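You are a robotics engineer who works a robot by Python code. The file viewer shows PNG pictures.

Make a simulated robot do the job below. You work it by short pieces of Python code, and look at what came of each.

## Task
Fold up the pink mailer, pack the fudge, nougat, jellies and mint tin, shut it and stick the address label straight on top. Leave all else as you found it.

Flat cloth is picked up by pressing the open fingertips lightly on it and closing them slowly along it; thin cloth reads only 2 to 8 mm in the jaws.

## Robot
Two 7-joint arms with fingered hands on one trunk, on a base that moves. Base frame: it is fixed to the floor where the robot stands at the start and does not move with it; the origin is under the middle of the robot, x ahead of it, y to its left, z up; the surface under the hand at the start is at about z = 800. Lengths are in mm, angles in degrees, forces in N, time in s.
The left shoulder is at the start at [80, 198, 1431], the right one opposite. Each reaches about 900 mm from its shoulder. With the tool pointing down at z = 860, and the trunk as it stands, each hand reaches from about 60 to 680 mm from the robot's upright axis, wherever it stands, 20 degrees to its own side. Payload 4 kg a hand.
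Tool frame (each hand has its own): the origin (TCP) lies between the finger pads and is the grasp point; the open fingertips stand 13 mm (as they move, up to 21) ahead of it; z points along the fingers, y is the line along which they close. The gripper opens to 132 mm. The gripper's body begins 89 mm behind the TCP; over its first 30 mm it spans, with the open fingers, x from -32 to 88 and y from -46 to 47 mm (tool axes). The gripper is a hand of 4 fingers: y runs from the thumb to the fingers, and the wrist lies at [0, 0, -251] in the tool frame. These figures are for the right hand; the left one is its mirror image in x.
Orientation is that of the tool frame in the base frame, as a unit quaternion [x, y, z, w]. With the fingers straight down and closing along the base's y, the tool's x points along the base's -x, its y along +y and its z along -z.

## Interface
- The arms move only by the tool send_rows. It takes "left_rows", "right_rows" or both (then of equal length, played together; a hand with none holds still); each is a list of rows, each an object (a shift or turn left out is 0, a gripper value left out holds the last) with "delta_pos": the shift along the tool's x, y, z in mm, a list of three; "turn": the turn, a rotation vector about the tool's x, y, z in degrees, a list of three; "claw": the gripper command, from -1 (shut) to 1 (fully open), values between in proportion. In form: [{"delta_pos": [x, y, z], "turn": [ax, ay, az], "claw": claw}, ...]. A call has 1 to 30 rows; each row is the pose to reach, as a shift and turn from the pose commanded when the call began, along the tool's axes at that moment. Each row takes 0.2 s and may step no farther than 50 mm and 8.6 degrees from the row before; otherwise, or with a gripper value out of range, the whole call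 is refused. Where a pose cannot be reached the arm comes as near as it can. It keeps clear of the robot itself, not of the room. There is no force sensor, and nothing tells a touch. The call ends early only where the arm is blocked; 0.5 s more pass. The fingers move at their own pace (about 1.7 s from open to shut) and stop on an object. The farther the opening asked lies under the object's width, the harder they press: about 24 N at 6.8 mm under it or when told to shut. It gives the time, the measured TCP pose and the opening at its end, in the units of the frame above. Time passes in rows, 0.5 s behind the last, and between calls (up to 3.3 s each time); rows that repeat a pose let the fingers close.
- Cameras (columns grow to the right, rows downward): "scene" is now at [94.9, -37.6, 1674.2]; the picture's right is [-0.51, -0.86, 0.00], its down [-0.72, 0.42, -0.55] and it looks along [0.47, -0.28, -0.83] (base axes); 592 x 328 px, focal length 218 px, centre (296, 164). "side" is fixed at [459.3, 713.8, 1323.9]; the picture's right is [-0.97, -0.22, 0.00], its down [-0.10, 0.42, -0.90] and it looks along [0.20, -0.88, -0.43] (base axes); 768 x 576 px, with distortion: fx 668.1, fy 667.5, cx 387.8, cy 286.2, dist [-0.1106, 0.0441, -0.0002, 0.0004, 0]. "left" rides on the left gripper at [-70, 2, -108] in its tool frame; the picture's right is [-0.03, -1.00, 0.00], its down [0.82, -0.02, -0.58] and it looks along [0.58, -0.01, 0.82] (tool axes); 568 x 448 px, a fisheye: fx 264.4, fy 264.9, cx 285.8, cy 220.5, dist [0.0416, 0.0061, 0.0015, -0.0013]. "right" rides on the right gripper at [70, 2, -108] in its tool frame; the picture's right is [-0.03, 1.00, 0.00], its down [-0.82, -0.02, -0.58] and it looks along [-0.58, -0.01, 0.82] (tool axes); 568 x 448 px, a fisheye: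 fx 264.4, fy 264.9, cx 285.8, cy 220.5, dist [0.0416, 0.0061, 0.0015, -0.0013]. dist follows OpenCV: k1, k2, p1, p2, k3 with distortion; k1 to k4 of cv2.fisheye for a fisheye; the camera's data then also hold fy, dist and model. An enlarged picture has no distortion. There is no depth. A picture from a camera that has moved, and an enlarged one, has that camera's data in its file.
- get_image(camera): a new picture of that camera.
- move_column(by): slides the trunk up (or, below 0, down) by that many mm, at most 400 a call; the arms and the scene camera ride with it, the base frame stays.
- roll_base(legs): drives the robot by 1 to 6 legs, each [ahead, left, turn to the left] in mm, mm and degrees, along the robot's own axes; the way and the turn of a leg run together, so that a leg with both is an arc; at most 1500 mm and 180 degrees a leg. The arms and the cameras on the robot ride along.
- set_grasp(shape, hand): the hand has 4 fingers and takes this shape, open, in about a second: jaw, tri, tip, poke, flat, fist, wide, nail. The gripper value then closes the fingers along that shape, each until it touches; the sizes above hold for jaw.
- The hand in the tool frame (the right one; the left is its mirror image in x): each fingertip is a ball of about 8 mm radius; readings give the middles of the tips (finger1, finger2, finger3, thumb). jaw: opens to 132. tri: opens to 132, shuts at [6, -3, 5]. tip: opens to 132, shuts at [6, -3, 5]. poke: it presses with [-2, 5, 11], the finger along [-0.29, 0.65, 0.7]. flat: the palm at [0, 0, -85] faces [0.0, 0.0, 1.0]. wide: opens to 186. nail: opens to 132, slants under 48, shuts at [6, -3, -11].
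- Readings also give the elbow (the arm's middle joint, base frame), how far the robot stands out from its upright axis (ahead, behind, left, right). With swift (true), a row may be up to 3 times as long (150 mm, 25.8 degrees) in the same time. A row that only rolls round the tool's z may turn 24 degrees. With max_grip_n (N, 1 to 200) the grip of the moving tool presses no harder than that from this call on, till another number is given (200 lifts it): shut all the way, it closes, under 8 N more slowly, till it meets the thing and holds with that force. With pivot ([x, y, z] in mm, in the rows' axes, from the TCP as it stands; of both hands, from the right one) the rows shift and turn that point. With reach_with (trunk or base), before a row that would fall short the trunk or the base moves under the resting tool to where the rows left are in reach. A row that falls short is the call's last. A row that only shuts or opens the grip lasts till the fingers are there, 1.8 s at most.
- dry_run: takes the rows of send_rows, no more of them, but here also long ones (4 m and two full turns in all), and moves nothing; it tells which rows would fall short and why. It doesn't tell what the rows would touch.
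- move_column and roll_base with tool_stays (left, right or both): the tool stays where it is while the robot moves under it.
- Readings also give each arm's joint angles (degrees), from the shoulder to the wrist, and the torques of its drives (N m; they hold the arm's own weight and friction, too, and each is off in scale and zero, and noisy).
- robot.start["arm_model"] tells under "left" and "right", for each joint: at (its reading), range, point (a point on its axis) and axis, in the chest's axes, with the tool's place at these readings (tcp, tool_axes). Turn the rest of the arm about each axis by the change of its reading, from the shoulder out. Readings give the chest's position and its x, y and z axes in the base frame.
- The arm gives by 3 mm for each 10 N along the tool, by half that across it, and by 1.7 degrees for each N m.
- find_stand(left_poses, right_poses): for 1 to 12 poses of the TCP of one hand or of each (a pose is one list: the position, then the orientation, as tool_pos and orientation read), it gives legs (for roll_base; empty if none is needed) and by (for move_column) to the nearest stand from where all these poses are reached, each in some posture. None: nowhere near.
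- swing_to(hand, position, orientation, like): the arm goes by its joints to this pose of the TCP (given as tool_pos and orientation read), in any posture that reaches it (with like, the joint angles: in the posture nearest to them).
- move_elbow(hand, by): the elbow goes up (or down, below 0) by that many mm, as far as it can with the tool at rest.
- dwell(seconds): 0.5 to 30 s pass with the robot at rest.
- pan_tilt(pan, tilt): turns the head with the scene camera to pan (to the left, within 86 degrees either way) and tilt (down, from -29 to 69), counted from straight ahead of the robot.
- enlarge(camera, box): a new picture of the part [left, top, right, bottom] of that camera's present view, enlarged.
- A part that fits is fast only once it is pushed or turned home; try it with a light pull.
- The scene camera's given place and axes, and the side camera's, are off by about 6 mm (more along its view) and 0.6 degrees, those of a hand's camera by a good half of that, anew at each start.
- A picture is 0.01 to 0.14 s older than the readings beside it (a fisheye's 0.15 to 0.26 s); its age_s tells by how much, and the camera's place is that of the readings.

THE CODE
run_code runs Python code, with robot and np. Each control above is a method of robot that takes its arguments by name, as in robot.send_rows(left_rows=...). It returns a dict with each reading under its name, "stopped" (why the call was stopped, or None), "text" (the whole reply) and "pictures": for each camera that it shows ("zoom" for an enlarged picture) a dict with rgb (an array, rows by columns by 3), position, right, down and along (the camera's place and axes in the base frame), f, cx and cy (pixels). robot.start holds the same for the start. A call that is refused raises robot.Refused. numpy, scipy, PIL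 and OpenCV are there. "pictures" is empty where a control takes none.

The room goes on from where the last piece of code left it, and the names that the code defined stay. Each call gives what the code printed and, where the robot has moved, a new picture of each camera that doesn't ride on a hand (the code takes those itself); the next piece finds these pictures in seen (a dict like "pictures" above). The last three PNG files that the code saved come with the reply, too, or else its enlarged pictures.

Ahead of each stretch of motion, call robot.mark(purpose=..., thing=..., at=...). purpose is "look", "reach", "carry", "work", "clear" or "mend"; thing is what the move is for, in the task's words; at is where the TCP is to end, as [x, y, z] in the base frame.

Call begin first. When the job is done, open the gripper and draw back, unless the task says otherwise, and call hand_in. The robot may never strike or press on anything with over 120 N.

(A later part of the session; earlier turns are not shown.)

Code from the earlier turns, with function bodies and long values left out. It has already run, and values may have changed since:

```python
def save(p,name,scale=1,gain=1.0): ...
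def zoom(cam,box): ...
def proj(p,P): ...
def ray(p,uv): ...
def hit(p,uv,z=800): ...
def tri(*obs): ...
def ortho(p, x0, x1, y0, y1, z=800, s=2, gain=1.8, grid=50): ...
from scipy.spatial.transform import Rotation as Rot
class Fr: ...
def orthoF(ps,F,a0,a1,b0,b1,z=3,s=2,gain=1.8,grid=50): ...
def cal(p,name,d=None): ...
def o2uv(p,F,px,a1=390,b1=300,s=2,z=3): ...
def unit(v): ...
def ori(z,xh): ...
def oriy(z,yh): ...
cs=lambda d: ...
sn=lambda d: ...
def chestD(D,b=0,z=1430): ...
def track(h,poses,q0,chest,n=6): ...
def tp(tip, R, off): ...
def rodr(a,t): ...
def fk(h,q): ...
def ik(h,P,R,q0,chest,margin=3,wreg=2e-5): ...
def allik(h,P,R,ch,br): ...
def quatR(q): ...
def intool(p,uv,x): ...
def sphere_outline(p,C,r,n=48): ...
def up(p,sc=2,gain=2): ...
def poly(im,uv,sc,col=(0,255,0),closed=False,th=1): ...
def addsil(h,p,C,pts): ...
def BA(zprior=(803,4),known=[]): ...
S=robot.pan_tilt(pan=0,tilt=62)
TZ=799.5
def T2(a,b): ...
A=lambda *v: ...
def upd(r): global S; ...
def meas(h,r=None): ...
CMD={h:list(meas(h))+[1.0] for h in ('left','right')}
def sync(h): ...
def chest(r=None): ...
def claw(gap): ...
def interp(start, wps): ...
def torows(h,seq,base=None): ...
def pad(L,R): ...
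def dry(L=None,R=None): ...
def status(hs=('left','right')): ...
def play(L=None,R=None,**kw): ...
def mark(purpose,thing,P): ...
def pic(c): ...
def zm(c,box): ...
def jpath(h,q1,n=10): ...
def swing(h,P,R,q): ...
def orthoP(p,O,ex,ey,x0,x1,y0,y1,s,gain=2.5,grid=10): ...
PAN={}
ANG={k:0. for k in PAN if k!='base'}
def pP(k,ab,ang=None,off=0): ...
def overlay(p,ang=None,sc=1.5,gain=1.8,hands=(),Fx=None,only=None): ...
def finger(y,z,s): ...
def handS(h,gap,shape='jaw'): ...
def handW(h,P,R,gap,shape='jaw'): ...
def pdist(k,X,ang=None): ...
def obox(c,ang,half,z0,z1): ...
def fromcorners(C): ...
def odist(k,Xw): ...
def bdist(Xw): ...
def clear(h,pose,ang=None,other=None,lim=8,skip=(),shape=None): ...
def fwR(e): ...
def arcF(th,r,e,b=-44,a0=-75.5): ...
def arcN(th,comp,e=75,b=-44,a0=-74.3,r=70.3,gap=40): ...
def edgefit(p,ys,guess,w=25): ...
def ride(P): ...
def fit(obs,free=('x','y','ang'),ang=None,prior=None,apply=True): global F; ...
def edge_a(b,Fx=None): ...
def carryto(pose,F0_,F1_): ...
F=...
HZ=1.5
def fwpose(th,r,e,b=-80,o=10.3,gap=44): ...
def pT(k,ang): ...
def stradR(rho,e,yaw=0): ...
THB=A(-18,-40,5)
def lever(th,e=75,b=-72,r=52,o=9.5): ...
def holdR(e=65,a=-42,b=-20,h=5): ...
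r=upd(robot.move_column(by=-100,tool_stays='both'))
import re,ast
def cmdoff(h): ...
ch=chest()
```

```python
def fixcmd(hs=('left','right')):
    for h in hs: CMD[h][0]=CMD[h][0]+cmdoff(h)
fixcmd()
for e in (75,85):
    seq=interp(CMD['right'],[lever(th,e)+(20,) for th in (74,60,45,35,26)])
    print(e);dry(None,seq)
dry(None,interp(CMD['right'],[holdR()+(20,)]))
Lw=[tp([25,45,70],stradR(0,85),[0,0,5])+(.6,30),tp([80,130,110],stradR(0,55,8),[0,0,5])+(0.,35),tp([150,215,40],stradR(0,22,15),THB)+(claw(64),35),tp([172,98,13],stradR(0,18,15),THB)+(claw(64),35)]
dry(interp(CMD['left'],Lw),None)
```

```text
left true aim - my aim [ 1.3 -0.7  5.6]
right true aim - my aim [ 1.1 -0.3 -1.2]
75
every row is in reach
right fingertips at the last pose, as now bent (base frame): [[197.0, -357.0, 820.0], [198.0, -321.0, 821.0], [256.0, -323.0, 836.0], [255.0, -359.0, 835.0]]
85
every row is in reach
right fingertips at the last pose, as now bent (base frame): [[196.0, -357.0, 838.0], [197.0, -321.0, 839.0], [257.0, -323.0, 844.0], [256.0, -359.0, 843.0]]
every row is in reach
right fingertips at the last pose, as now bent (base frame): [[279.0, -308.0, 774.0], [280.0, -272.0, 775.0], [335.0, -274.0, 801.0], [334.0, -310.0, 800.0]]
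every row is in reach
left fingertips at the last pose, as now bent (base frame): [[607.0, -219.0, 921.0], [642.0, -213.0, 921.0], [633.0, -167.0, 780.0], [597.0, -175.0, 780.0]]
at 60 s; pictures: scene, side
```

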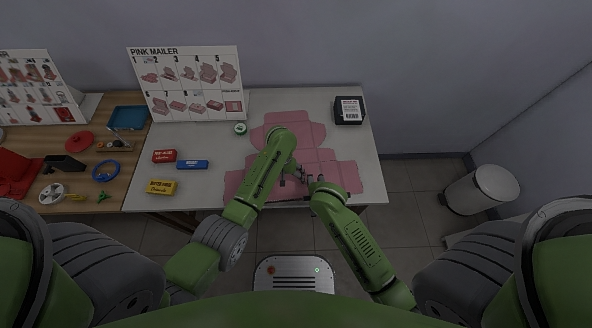

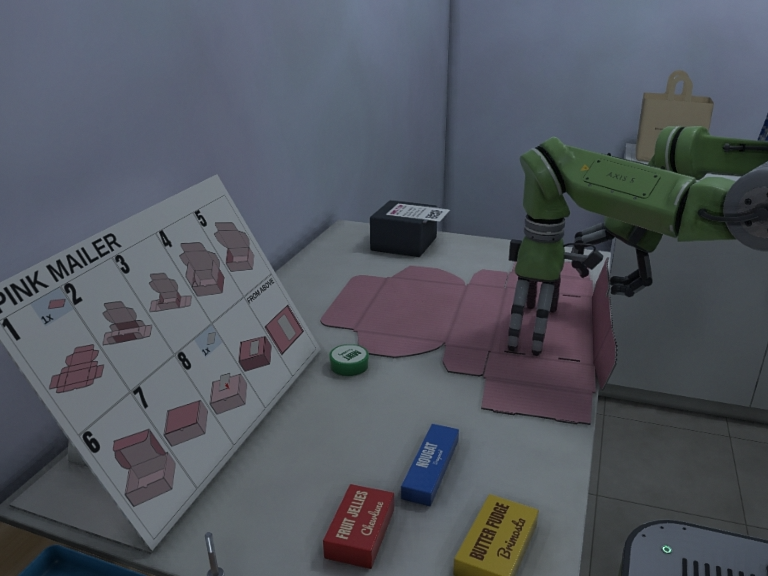

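```python
Pl=CMD['left'][0];Rl=CMD['left'][1]
R_=interp(CMD['right'],[lever(72)+(20,6),lever(60)+(20,),lever(50)+(20,),lever(43)+(20,)])
R_=[(p,r,min(1,c+.25)) for p,r,c in R_]
L=[(Pl-A(0,0,2),Rl,1.),(Pl-A(0,0,4),Rl,1.)];L+=[L[-1]]*(len(R_)-2)
Lw=[(Pl+A(0,0,14),Rl,1.,20),tp([28,42,68],stradR(0,86),[0,0,5])+(.8,30),tp([85,140,125],stradR(0,55,8),[0,0,5])+(0.,38),tp([146,212,36],stradR(0,22,15),THB)+(claw(64),35)]
L2=interp(L[-1],Lw)
R2=[R_[-1]]*3+interp(R_[-1],[lever(36)+(3,),lever(29)+(3,)])
an=dict(ANG,tilt=16,front=45,back=-10,lid=-6)
for i,p in enumerate(L2): print(i,clear('left',p,an if i>2 else ANG,other=R2[min(i,len(R2)-1)],lim=12),end='; ')
print()
for p in R_: print(clear('right',p,ANG,other=L[-1],lim=-50),end='; ')
mark('work','pink mailer back wall',L2[-1][0])
play(L+L2,R_+R2);status()
z=zm('side',[300,190,660,440]);save(overlay(z,an),'a.png')
save(overlay(pic('left'),an,sc=2),'b.png')
```

```text
0 {}; 1 {}; 2 {}; 3 {}; 4 {}; 5 {}; 6 {}; 7 {}; 8 {}; 9 {'ebL': (6.3, '-tip')}; 10 {'ebL': (10.4, '-tip')}; 11 {}; 
{}; {}; {}; {}; {}; {}; {}; {}; {}; NOTE ["left joints allow a turn about the tool's z of: [100.0, -260.0]", "right joints allow a turn about the tool's z of: [280.0, -60.0]"]
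left tcp [165.3 207.   75.5] err [-0.7  0.3  0.5] rot err [-0.1  0.  -0.3] gap 63.8 q [30.4, 24.2, 25.0, 18.7, 101.6, -110.8, -78.4]
    tips [[153.0, 184.0, 110.9], [188.3, 191.7, 110.4], [180.5, 220.2, 35.3], [144.4, 212.5, 36.9]] 
    tool [[-17.8, 39.9, 4.5], [18.3, 40.1, 6.1], [18.1, -40.6, 6.7], [-18.8, -39.8, 4.5]] tq [0.08, 13.73, 15.9, 4.86, 0.77, 0.09, 0.08]
right tcp [-192.2  -72.6   20.7] err [-2.  -0.6  0. ] rot err [ 0.  -0.4  0.2] gap 131.8 q [-45.6, -61.2, 45.9, 104.8, 17.6, -92.8, -110.9]
    tips [[-261.8, -91.4, -4.1], [-261.9, -55.1, -3.4], [-119.3, -54.1, 35.3], [-119.5, -90.5, 34.2]] 
    tool [[18.6, 73.8, 5.4], [-17.7, 73.6, 4.8], [-18.2, -74.2, 5.2], [18.2, -73.6, 6.2]] tq [0.28, -3.59, 4.09, 4.14, -0.07, -0.09, 0.0]
clock 65.3 chest [-6.9, -223.1, 1354.3]
at 65 s; pictures: scene, side, a.png, b.png
```

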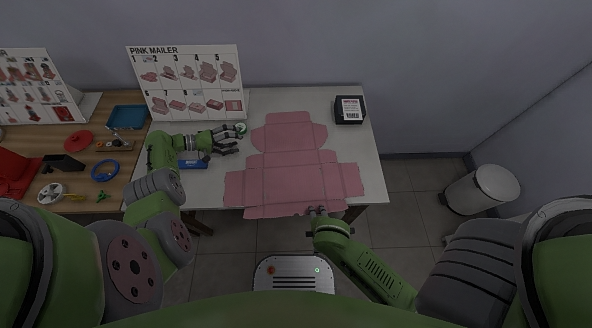

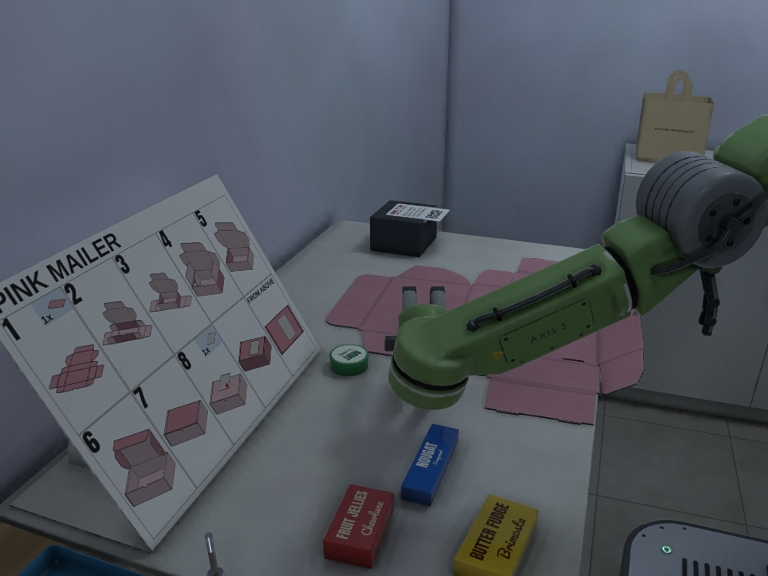

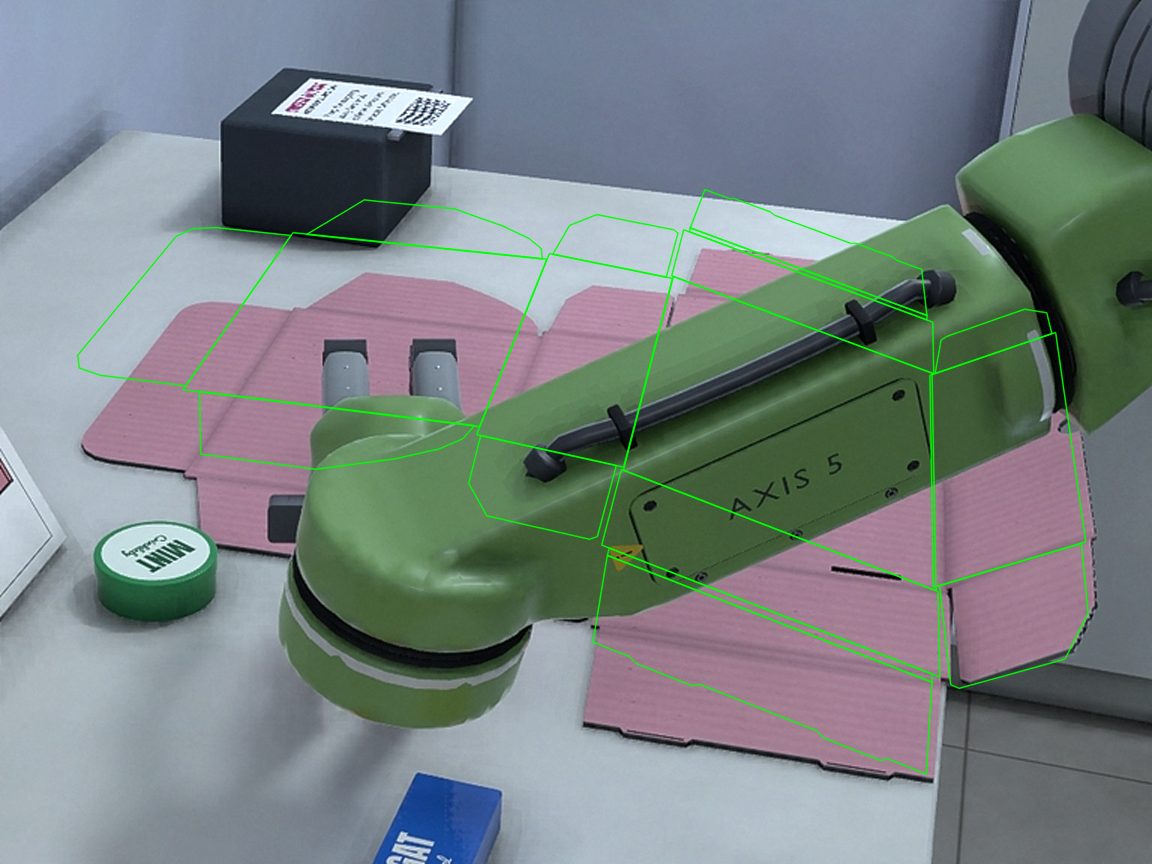

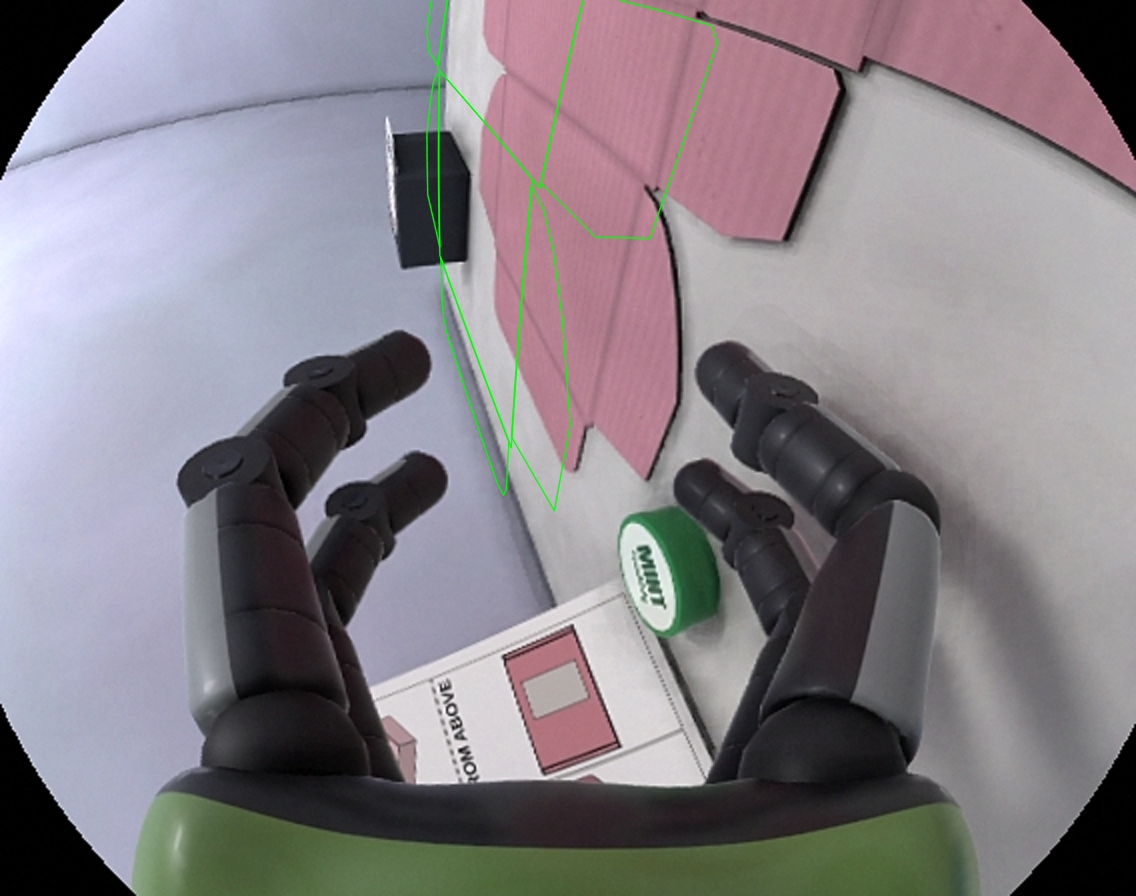

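```python
zs=zm('scene',[215,100,375,230]);save(overlay(zs,dict(ANG,front=33),sc=2),'a.png')
z=zm('side',[480,290,680,440]);save(overlay(z,dict(ANG,front=33)),'b.png')
pr=pic('right');save(overlay(pr,dict(ANG,front=33),sc=2),'c.png')
```

```text
at 65 s; pictures: a.png, b.png, c.png
```

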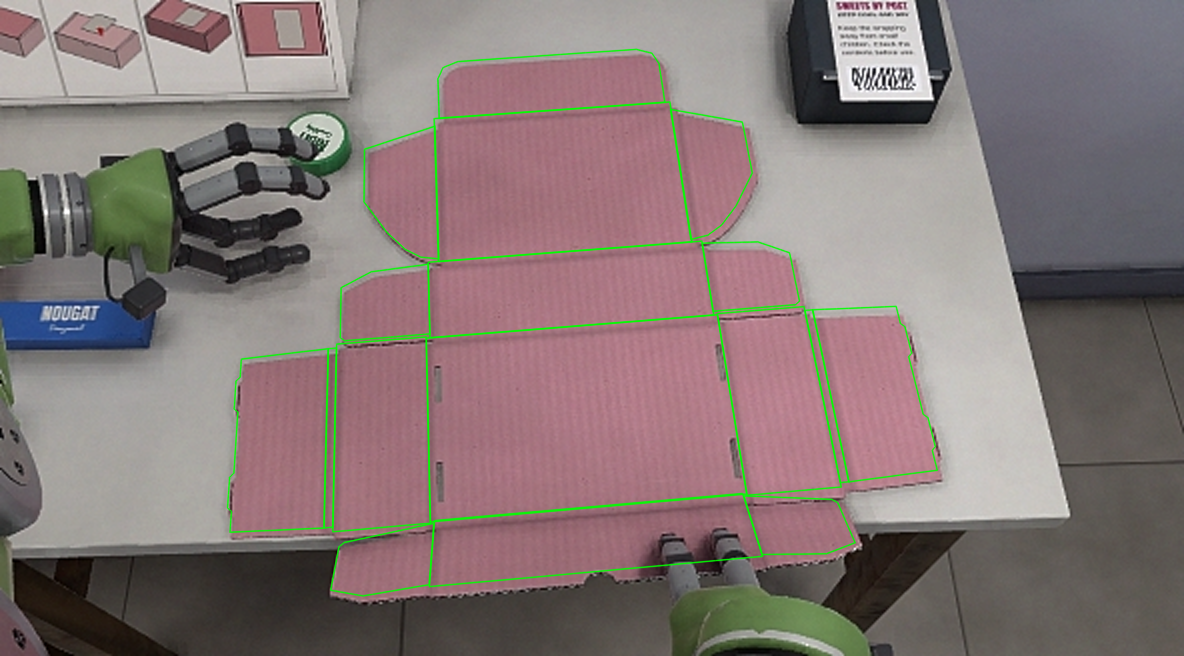

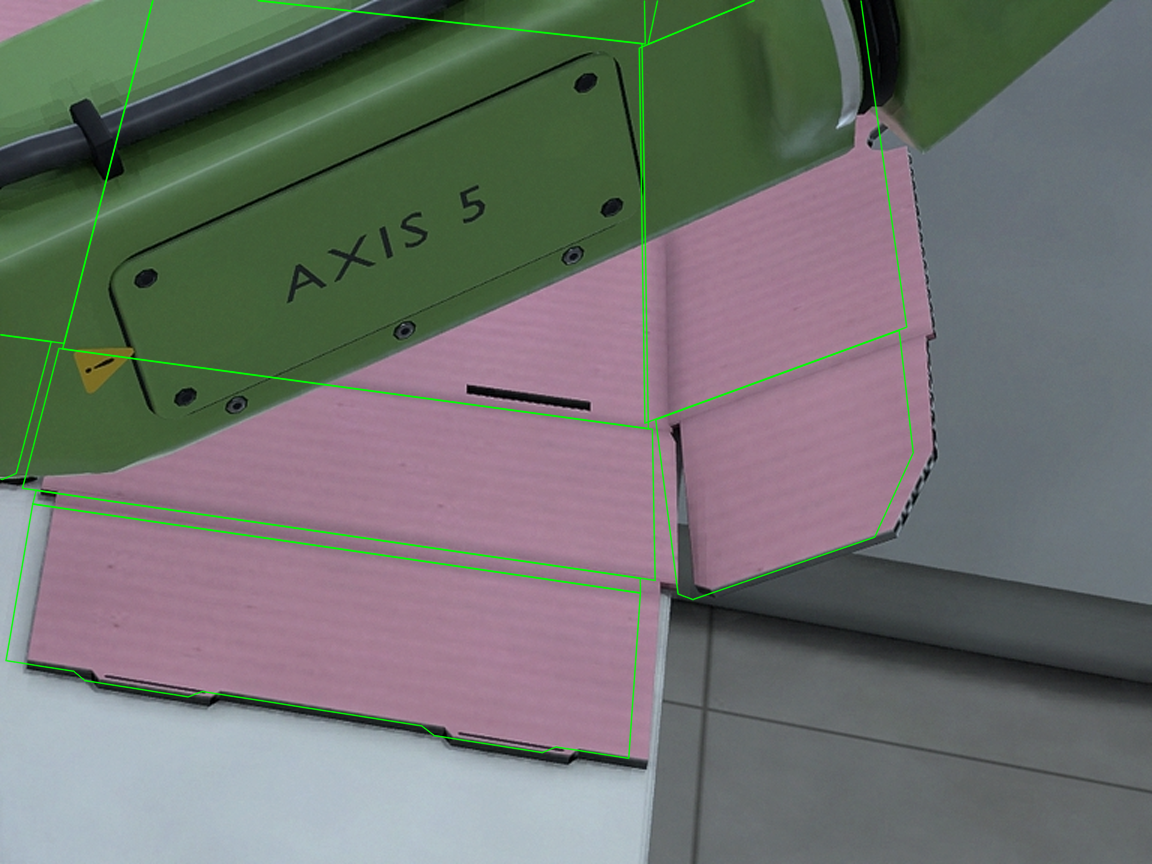

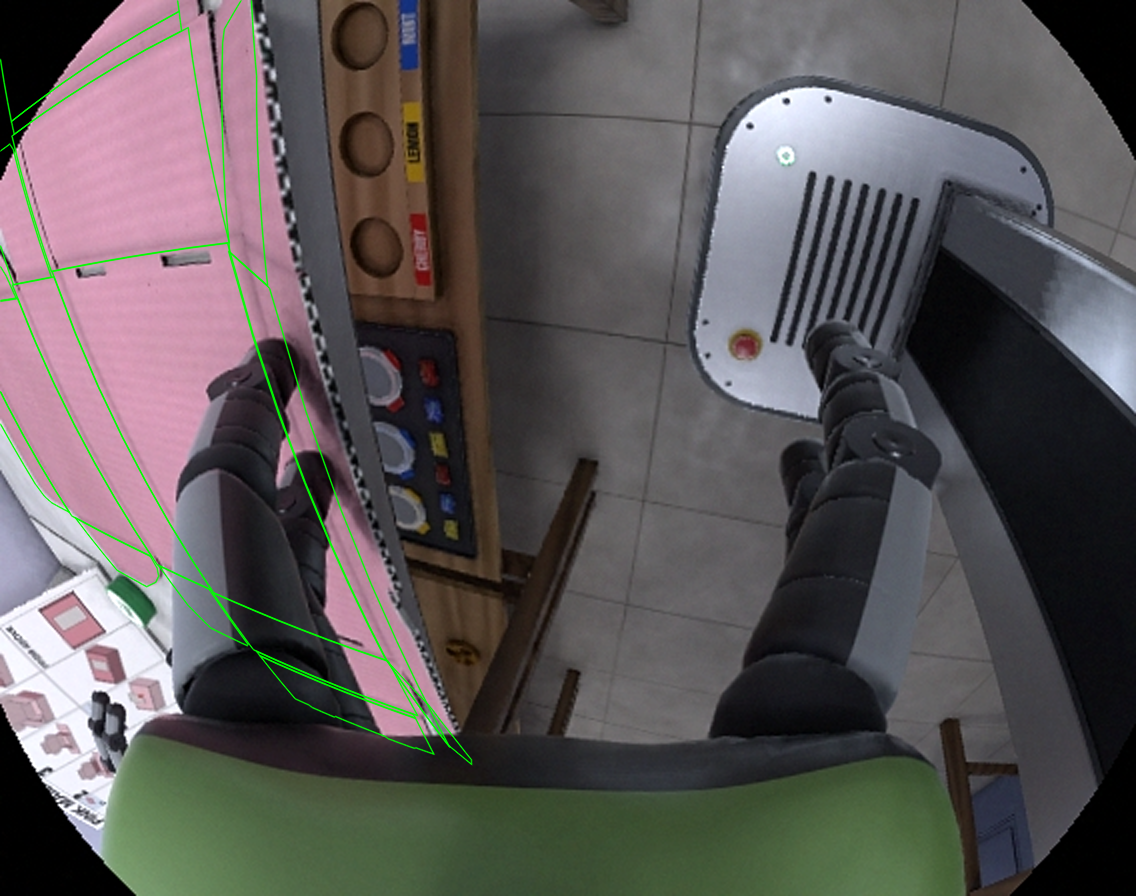

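```python
ob=[(z,A(26,662)/1.5,'inL',(71,264.5)),(z,A(647,763)/1.5,'inL',(-71,264.5)),(z,A(528,398)/1.5,'base',(-40.3,112)),(pr,A(186,260)/2,'base',(-40.3,-112)),(pr,A(91,272)/2,'base',(40.3,-112)),(z,A(933,334)/1.5,'front',(-147,115)),(z,A(894,531)/1.5,'efL',(-129,186.7))]
fit(ob,free=('x','y','ang','front','efL'),ang=dict(ANG,front=33))
print([round(edge_a(b),1) for b in (-250,0,250)])
def innerR(a,h,b=-35,e=75): return tp([a,b,h],fwR(e),[0,-74,5])+(1.,)
R1=interp(CMD['right'],[innerR(-98,52,-62)+(16,),innerR(-72,50,-48)+(20,),innerR(-58,28)+(20,),innerR(-62,14)+(14,)])
mark('work','pink mailer front wall',R1[-1][0])
play(None,R1);status(('right',))
z=zm('side',[480,290,680,440]);save(overlay(z,dict(ANG,front=55)),'a.png')
pr=pic('right');save(overlay(pr,dict(ANG,front=55),sc=2),'b.png')
```

```text
{'x': 416.1, 'y': -277.2, 'ang': -3.0, 'front': 32.3, 'efL': -6.2} resid mm [1.1 0.9 0.7 0.8 0.5 0.3 0.5]
[np.float64(-97.2), np.float64(-85.2), np.float64(-73.2)]
NOTE ["right joints allow a turn about the tool's z of: [280.0, -60.0]"]
right tcp [-135.1  -36.     0. ] err [-0.3 -1.   0.3] rot err [ 0.  -0.3  0.3] gap 132.0 q [-44.8, -47.3, 44.0, 95.6, 19.3, -96.5, -110.2]
    tips [[-204.7, -55.0, -24.7], [-204.9, -18.7, -24.0], [-61.2, -17.8, 14.4], [-61.4, -53.2, 14.6]] 
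    tool [[18.6, 73.8, 5.4], [-17.7, 73.6, 4.8], [-17.8, -75.1, 5.6], [17.6, -74.8, 5.3]] tq [0.43, 0.55, 6.05, 4.7, -0.15, 0.02, -0.04]
clock 68.1 chest [-7.3, -222.5, 1349.4]
at 68 s; pictures: scene, side, a.png, b.png
```

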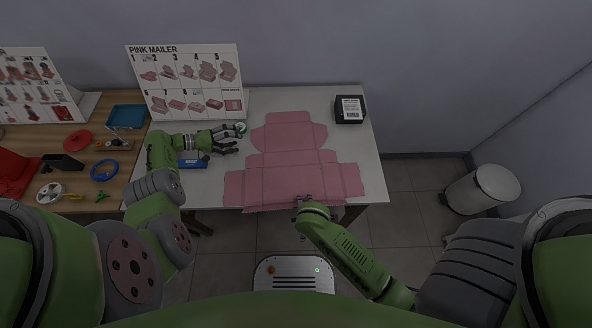

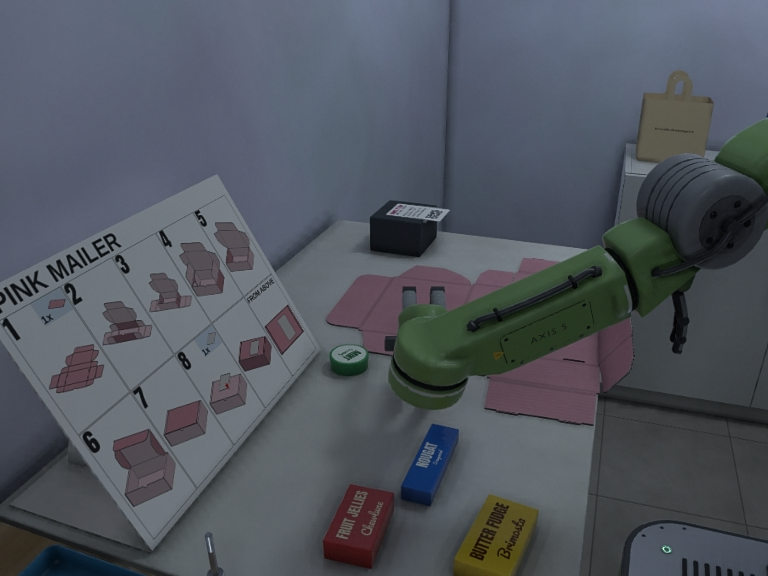

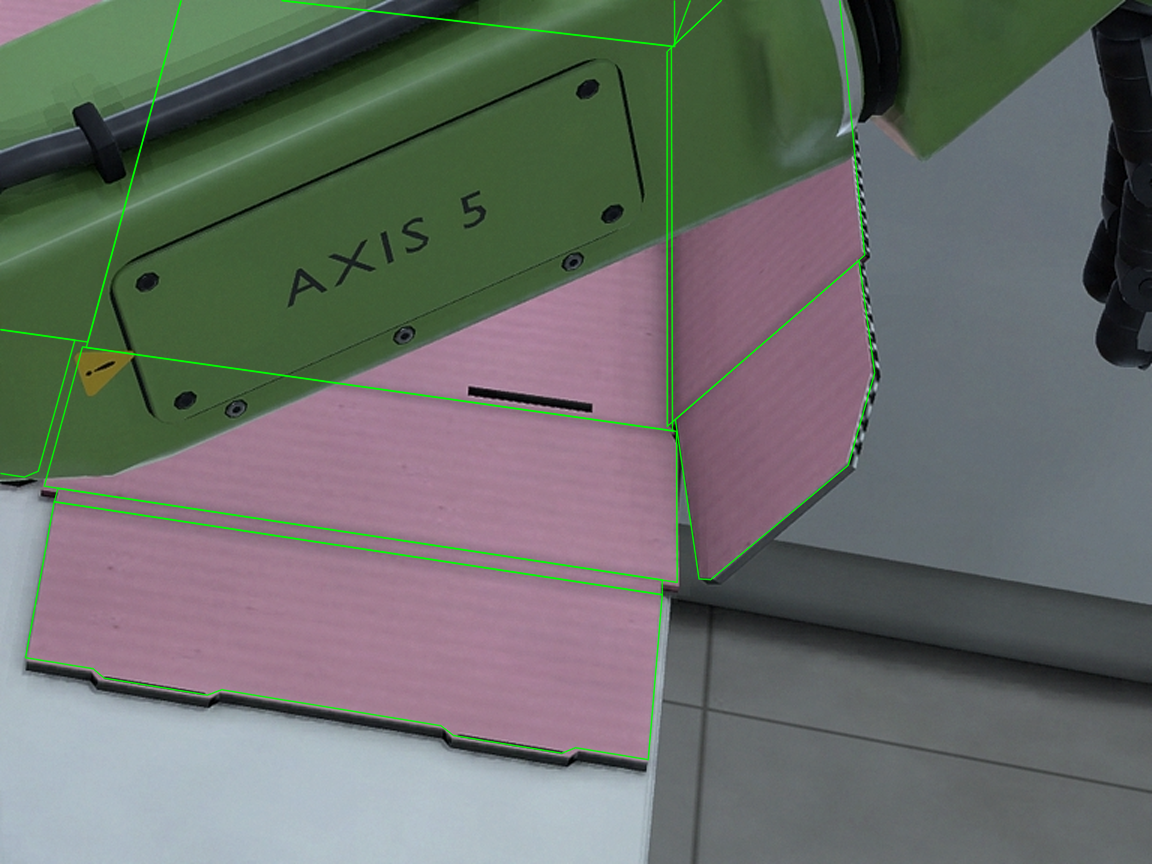

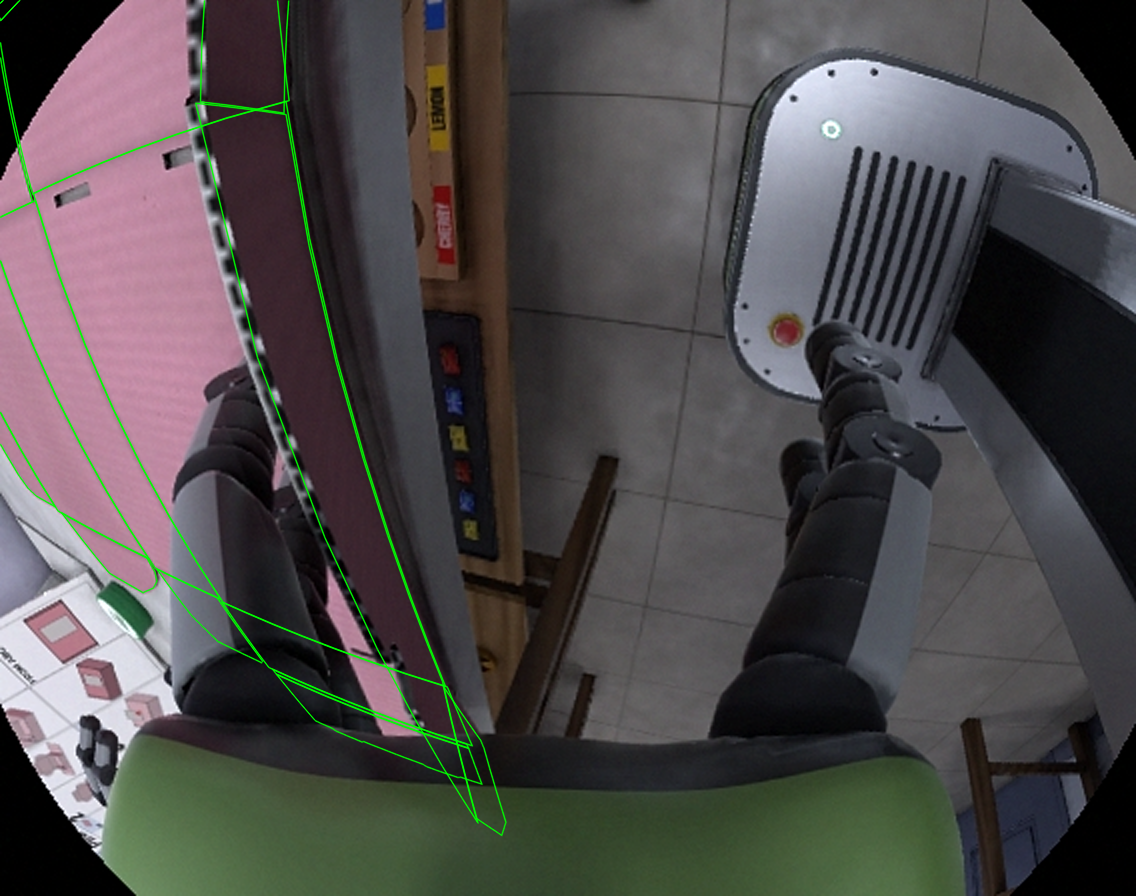

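```python
ANG.update(front=55.)
R1=interp(CMD['right'],[innerR(-74,13.5)+(12,),innerR(-119,13)+(11,)])
Lp=(CMD['left'][0]+F.R@A(-42,0,0),CMD['left'][1],CMD['left'][2])
mark('work','pink mailer',R1[-1][0])
play(interp(CMD['left'],[Lp+(10,len(R1))]),R1)
zs=zm('scene',[215,110,375,240])
F=Fr(*F.w([-45,0,0])[:2],-5.5,TZ)
save(overlay(zs,sc=2),'a.png')
z=zm('side',[530,300,730,450]);save(overlay(z),'b.png')
pr=pic('right');status()
```

```text
NOTE ["left joints allow a turn about the tool's z of: [110.0, -250.0]", "right joints allow a turn about the tool's z of: [270.0, -70.0]"]
left tcp [165.7 217.6  74.2] err [ 0.9 -0.  -0.8] rot err [-0.   0.1 -0.3] gap 63.8 q [32.6, 8.1, 40.8, 22.6, 103.6, -115.7, -73.3]
    tips [[154.7, 194.0, 109.5], [189.5, 203.6, 109.1], [180.1, 231.7, 34.0], [144.5, 222.0, 35.6]] 
    tool [[-17.8, 39.9, 4.5], [18.3, 40.1, 6.1], [18.1, -40.6, 6.7], [-18.8, -39.8, 4.5]] tq [-0.32, 12.09, 15.31, 4.43, 0.66, 0.28, -0.01]
right tcp [-145.   -42.6   -1.3] err [ 0.1 -1.3  0. ] rot err [ 0.1 -0.4  0.3] gap 131.8 q [-57.1, -53.2, 40.9, 102.2, 17.0, -96.5, -97.6]
    tips [[-213.7, -64.5, -26.2], [-215.5, -28.3, -25.5], [-73.1, -21.2, 13.7], [-71.5, -57.1, 13.5]] 
    tool [[18.6, 73.8, 5.4], [-17.7, 73.6, 4.8], [-17.8, -74.2, 5.0], [18.1, -74.0, 5.1]] tq [0.47, -1.18, 4.68, 4.06, 0.09, -0.03, -0.05]
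clock 70.7 chest [-7.2, -222.2, 1348.7]
at 71 s; pictures: scene, side, a.png, b.png
```

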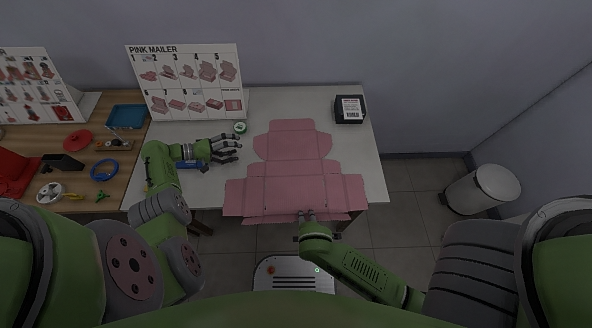

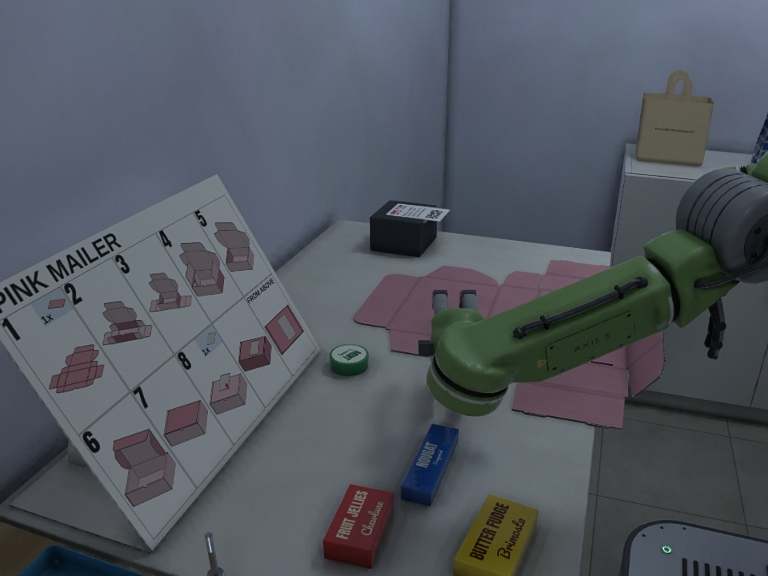

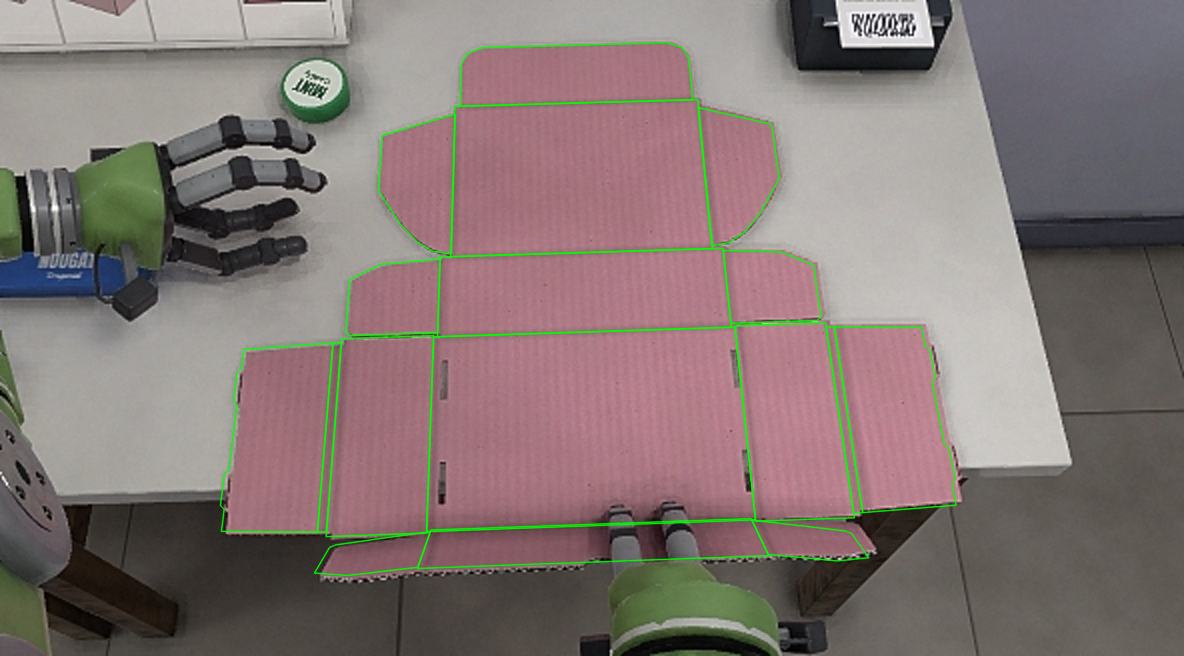

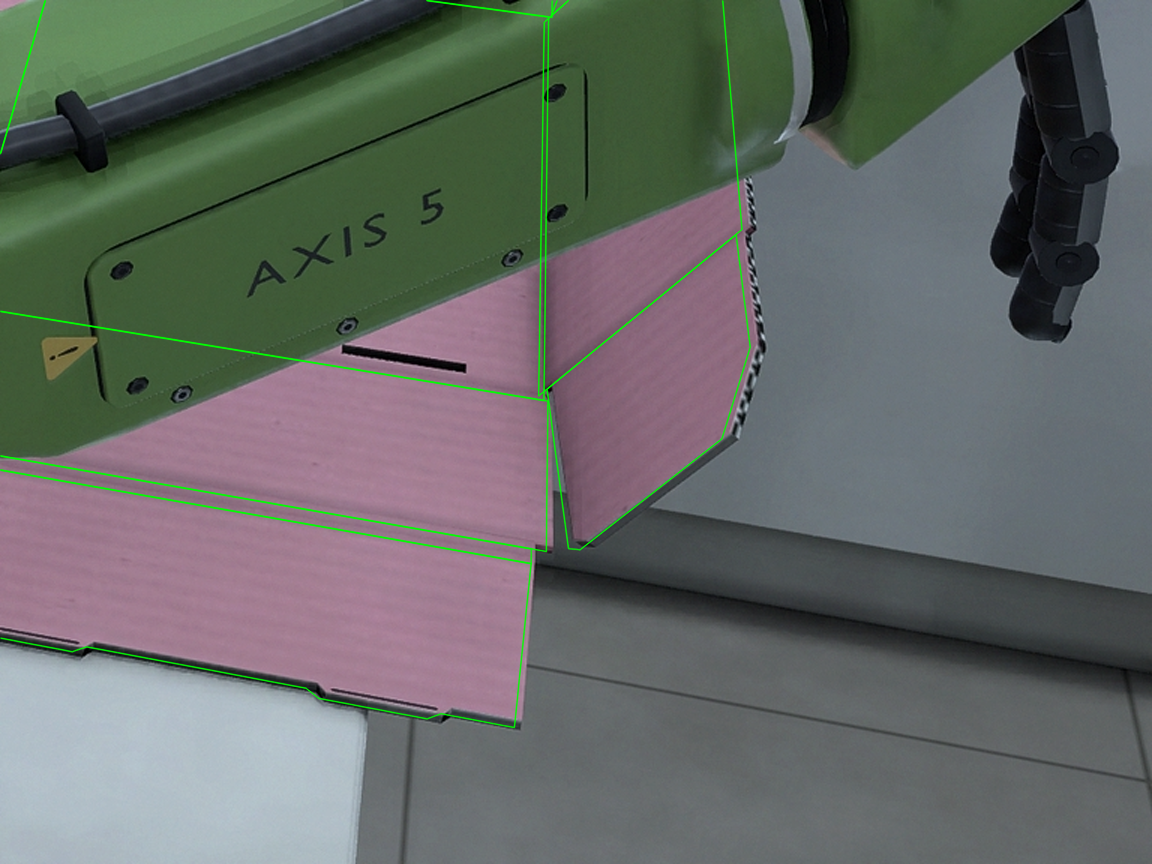

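```python
ob=[(z,A(521,723)/1.5,'inL',(-71,264.5)),(z,A(404,359)/1.5,'base',(-40.3,112)),(zs,A(444,379)/2,'base',(40.3,112)),(zs,A(735,368)/2,'base',(40.3,-112)),(zs,A(925,325)/2,'inR',(71,-264.5)),(zs,A(773,123)/2,'flR',(269,-168.5)),(z,A(749,230)/1.5,'front',(-147,115))]
fit(ob,free=('x','y','ang','front'));ae=edge_a(0);print([round(edge_a(b),1) for b in (-250,0,250)])
R1=interp(CMD['right'],[innerR(-70.5,11,-38)+(4,),innerR(-71.5,0.5,-38)+(3,)])
mark('work','pink mailer',R1[-1][0])
play(None,R1);status(('right',))
an=dict(ANG,tilt=16,piv=ae,back=-10,lid=-6)
z=zm('side',[330,220,690,460]);save(overlay(z,an),'a.png')
pl=pic('left');save(overlay(pl,an,sc=2),'b.png')
```

```text
{'x': 371.3, 'y': -277.9, 'ang': -5.1, 'front': 53.0} resid mm [0.9 0.5 0.7 0.4 0.5 0.2 0.4]
[np.float64(-43.3), np.float64(-40.7), np.float64(-38.0)]
NOTE ["right joints allow a turn about the tool's z of: [270.0, -70.0]"]
right tcp [-143.2  -37.5  -12.7] err [1.  0.5 1.1] rot err [ 0.1 -0.9  0.6] gap 131.8 q [-57.3, -51.9, 39.7, 100.4, 15.4, -94.5, -95.8]
    tips [[-212.5, -56.9, -38.1], [-212.9, -20.6, -37.4], [-70.7, -18.9, 2.8], [-69.5, -53.7, 3.3]] 
    tool [[18.6, 73.8, 5.4], [-17.7, 73.6, 4.8], [-17.8, -74.2, 5.0], [17.0, -75.1, 4.7]] tq [0.21, -1.97, 3.49, 3.24, -0.11, -0.13, 0.11]
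clock 72.1 chest [-7.4, -221.9, 1348.7]
at 72 s; pictures: scene, side, a.png, b.png
```

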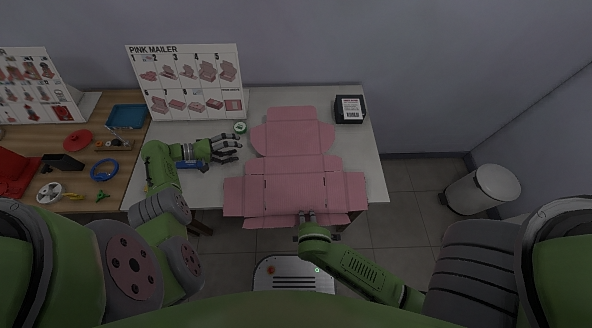

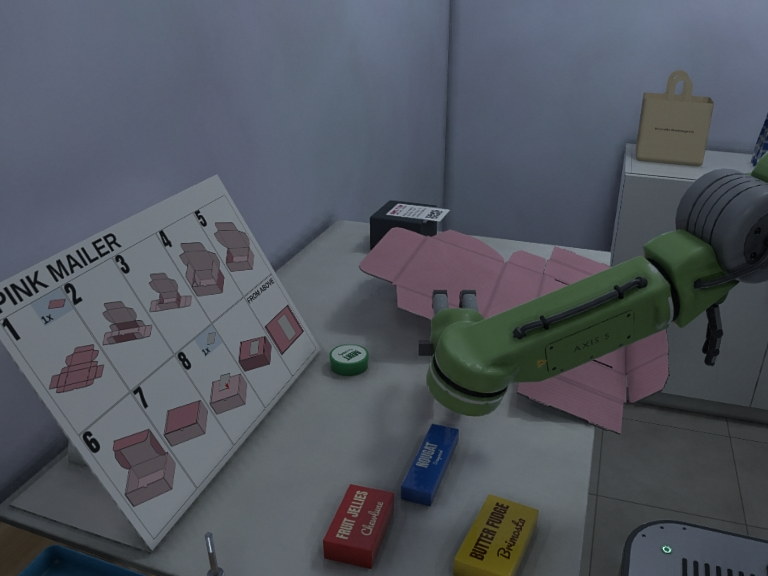

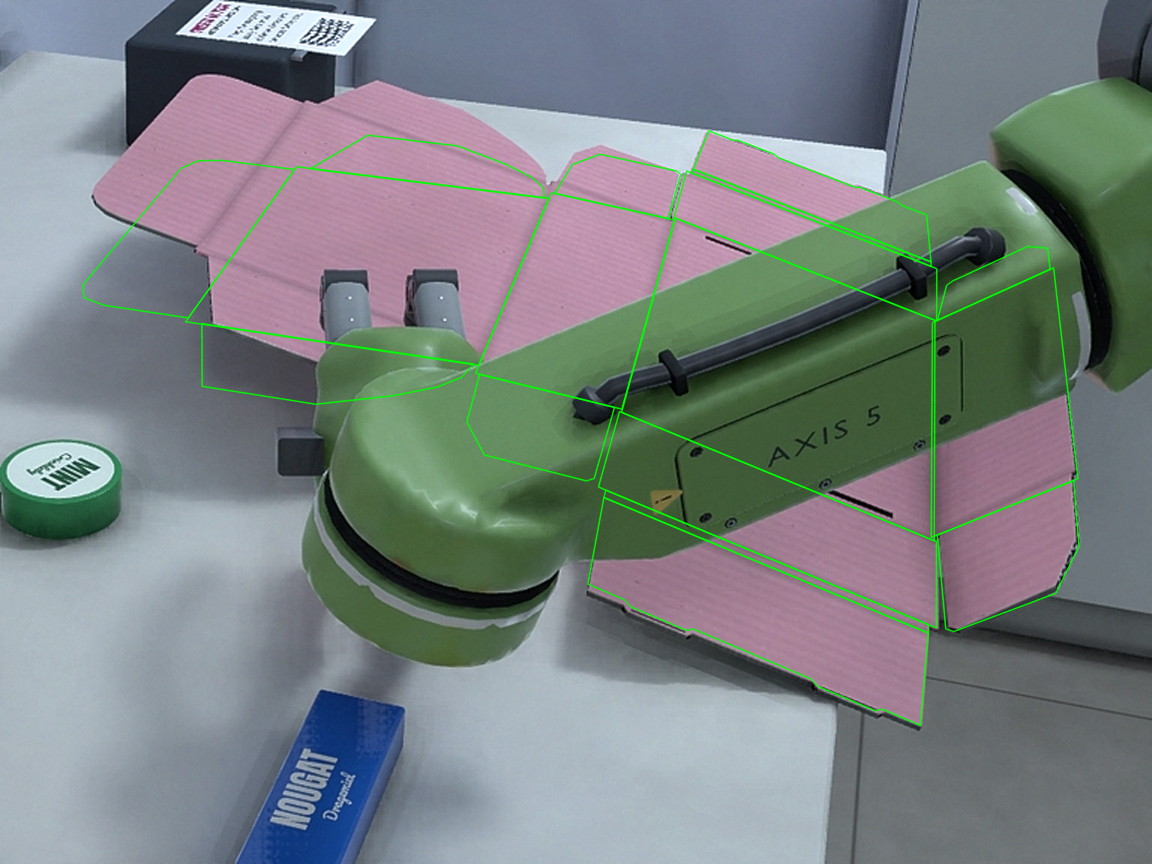

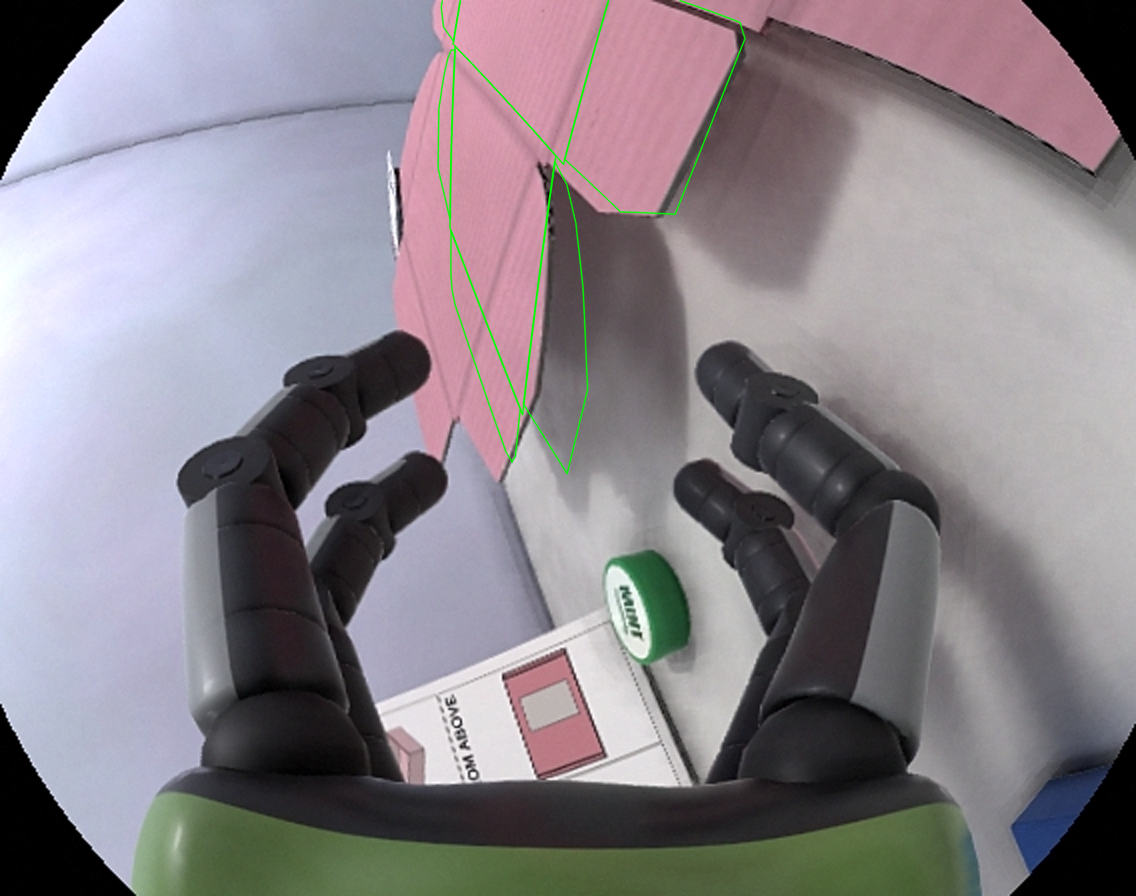

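```python
ANG.update(piv=ae,tilt=16,back=-3,lid=-1)
fit([(z,A(587,589)/1.5,'inL',(71,264.5)),(z,A(921,724)/1.5,'inL',(-71,264.5)),(z,A(377,81)/1.5,'flR',(269,-168.5)),(z,A(195,247)/1.5,'lid',(297.5,106.5)),(z,A(709,130)/1.5,'inR',(71,-264.5)),(pl,A(500,481)/2,'flL',(269,168.5)),(pl,A(547,165)/2,'back',(147.5,115))],free=('x','y','ang','tilt','back','lid'))
flat=dict(ANG,tilt=0,back=0,lid=0)
for a in (-14,-6,4):
    for e in (75,70,65):
        p=innerR(a,10,-25,e);c=clear('right',p,flat,lim=40,skip=('table','base'))
        th=100
        while th<170 and not any(k in clear('right',p,dict(flat,back=th),lim=0) for k in ('lid','tuck','back','flR','flL')): th+=2
        print(a,e,c.get('front'),'lid touches at',th)
def backpose(th,r=92,b=97,lag=None,e=18,yaw=None,gap=64,o=9.5):
    rho=np.interp(th,[0,20,60,100,140],[0,5,42,80,103]);yaw=np.interp(th,[0,30,80,140],[8,8,0,0]) if yaw is None else yaw
    c=A(76.5+r*cs(th)+o*sn(th),b,1.5+r*sn(th)-o*cs(th))
    return tp(c,stradR(rho,e,yaw),THB)+(claw(gap),)
HR=innerR(-8,10,-28,73)
for th in (18,30,45,60,75,90,105,120,130,140):
    p=backpose(th);q,ep,er=ik('left',p[0],p[1],S['left_joint angles'],chest())
    print(th,clear('left',p,dict(flat,back=th),other=HR,lim=10),q.round(0),round(ep))
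```

```text
{'x': 371.4, 'y': -278.6, 'ang': -5.2, 'tilt': 15.4, 'back': -3.8, 'lid': 1.9} resid mm [1.7 0.4 1.4 1.1 1.4 2.4 1.2]
-14 75 (15.2, '+p') lid touches at 130
-14 70 (13.1, 'body') lid touches at 134
-14 65 (8.3, 'body') lid touches at 138
-6 75 (7.9, '+p') lid touches at 128
-6 70 (8.6, '+p') lid touches at 132
-6 65 (3.2, 'body') lid touches at 136
4 75 (-1.8, '+p') lid touches at 126
4 70 (-0.8, '+p') lid touches at 130
4 65 (-0.8, 'body') lid touches at 134
18 {'lid': (-0.9, '-d'), 'flL': (-3.1, '-m')} [  16.   17.   28.   20.  105. -107.  -85.] 0
30 {'lid': (-0.9, '-d'), 'flL': (-5.2, '-p')} [  17.    8.   37.   26.  106. -110.  -88.] 0
45 {'lid': (-0.5, '-d'), 'flL': (-7.8, '-p')} [  17.    1.   43.   34.  109. -116.  -95.] 0
60 {'lid': (-0.0, '-tip'), 'flL': (-6.4, '-p')} [  18.   -6.   46.   41.  112. -122. -102.] 0
75 {'lid': (-0.0, '-tip'), 'flL': (-2.0, '-p')} [  19.  -11.   48.   47.  116. -129. -111.] 0
90 {'lid': (-0.0, '-tip'), 'flL': (1.8, '-d')} [  21.  -17.   48.   55.  119. -134. -121.] 0
105 {'lid': (-0.0, '-tip'), 'flL': (2.4, '-d')} [  22.  -22.   46.   61.  121. -137. -132.] 0
120 {'lid': (0.0, '-tip'), 'flL': (2.8, '-d')} [  24.  -25.   44.   65.  122. -140. -141.] 0
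130 {'lid': (-0.0, '-tip'), 'flL': (3.1, '-d')} [  26.  -26.   42.   67.  122. -141. -148.] 0
140 {'lid': (0.0, '-tip'), 'flL': (0.4, '+p')} [  27.  -27.   39.   68.  122. -142. -156.] 0
at 72 s; pictures: none, as the robot has not moved
```

```python
L=interp(CMD['left'],[tp([158,180,25],stradR(3,18,12),THB)+(claw(64),25),backpose(18,e=16)+(24,)])
R_=[tuple(CMD['right'])]*(len(L)-1)+interp(CMD['right'],[innerR(-66,14,-38,74)+(8,),innerR(-45,24,-34,71)+(20,),innerR(-12,25,-28,68)+(20,),innerR(-9,4,-28,67)+(8,)])
mark('reach','pink mailer back wall',L[-1][0])
play(L,R_);status()
ANG.update(tilt=0,back=18,lid=0)
zs=zm('scene',[215,100,375,230]);save(overlay(zs,sc=2),'a.png')
pl=pic('left');save(overlay(pl,sc=2),'b.png')
z=zm('side',[330,220,690,460]);save(overlay(z),'c.png')
```

```text
NOTE ["left joints allow a turn about the tool's z of: [90.0, -260.0]", "right joints allow a turn about the tool's z of: [270.0, -60.0]"]
left tcp [182.3  93.6  61.6] err [-0.2  1.  -0.4] rot err [-0.3 -0.1  0.2] gap 64.9 q [17.2, 20.3, 24.0, 19.2, 107.5, -107.9, -87.3]
    tips [[163.6, 76.1, 97.3], [199.6, 78.8, 99.8], [202.9, 102.2, 24.1], [167.0, 98.5, 19.6]] 
    tool [[-17.8, 39.9, 4.5], [18.3, 40.1, 6.1], [18.6, -39.2, 4.7], [-17.8, -41.0, 4.6]] tq [-0.76, 13.16, 14.99, 4.23, 0.9, -0.25, 0.12]
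right tcp [-79.7 -27.4 -15.5] err [-0.6  0.6  4.8] rot err [ 0.3 -1.1  0.5] gap 131.2 q [-51.5, -45.1, 37.1, 96.1, 6.4, -86.1, -102.9]
    tips [[-144.7, -46.4, -50.7], [-145.1, -10.1, -49.9], [-8.5, -8.8, 11.2], [-8.4, -44.5, 11.7]] 
    tool [[18.6, 73.8, 5.4], [-17.7, 73.6, 4.8], [-18.1, -76.0, 4.8], [17.6, -76.1, 4.2]] tq [0.49, -0.71, 3.66, 2.89, -0.01, 0.09, 0.05]
clock 75.4 chest [-7.4, -223.1, 1350.0]
at 75 s; pictures: scene, side, a.png, b.png, c.png
```

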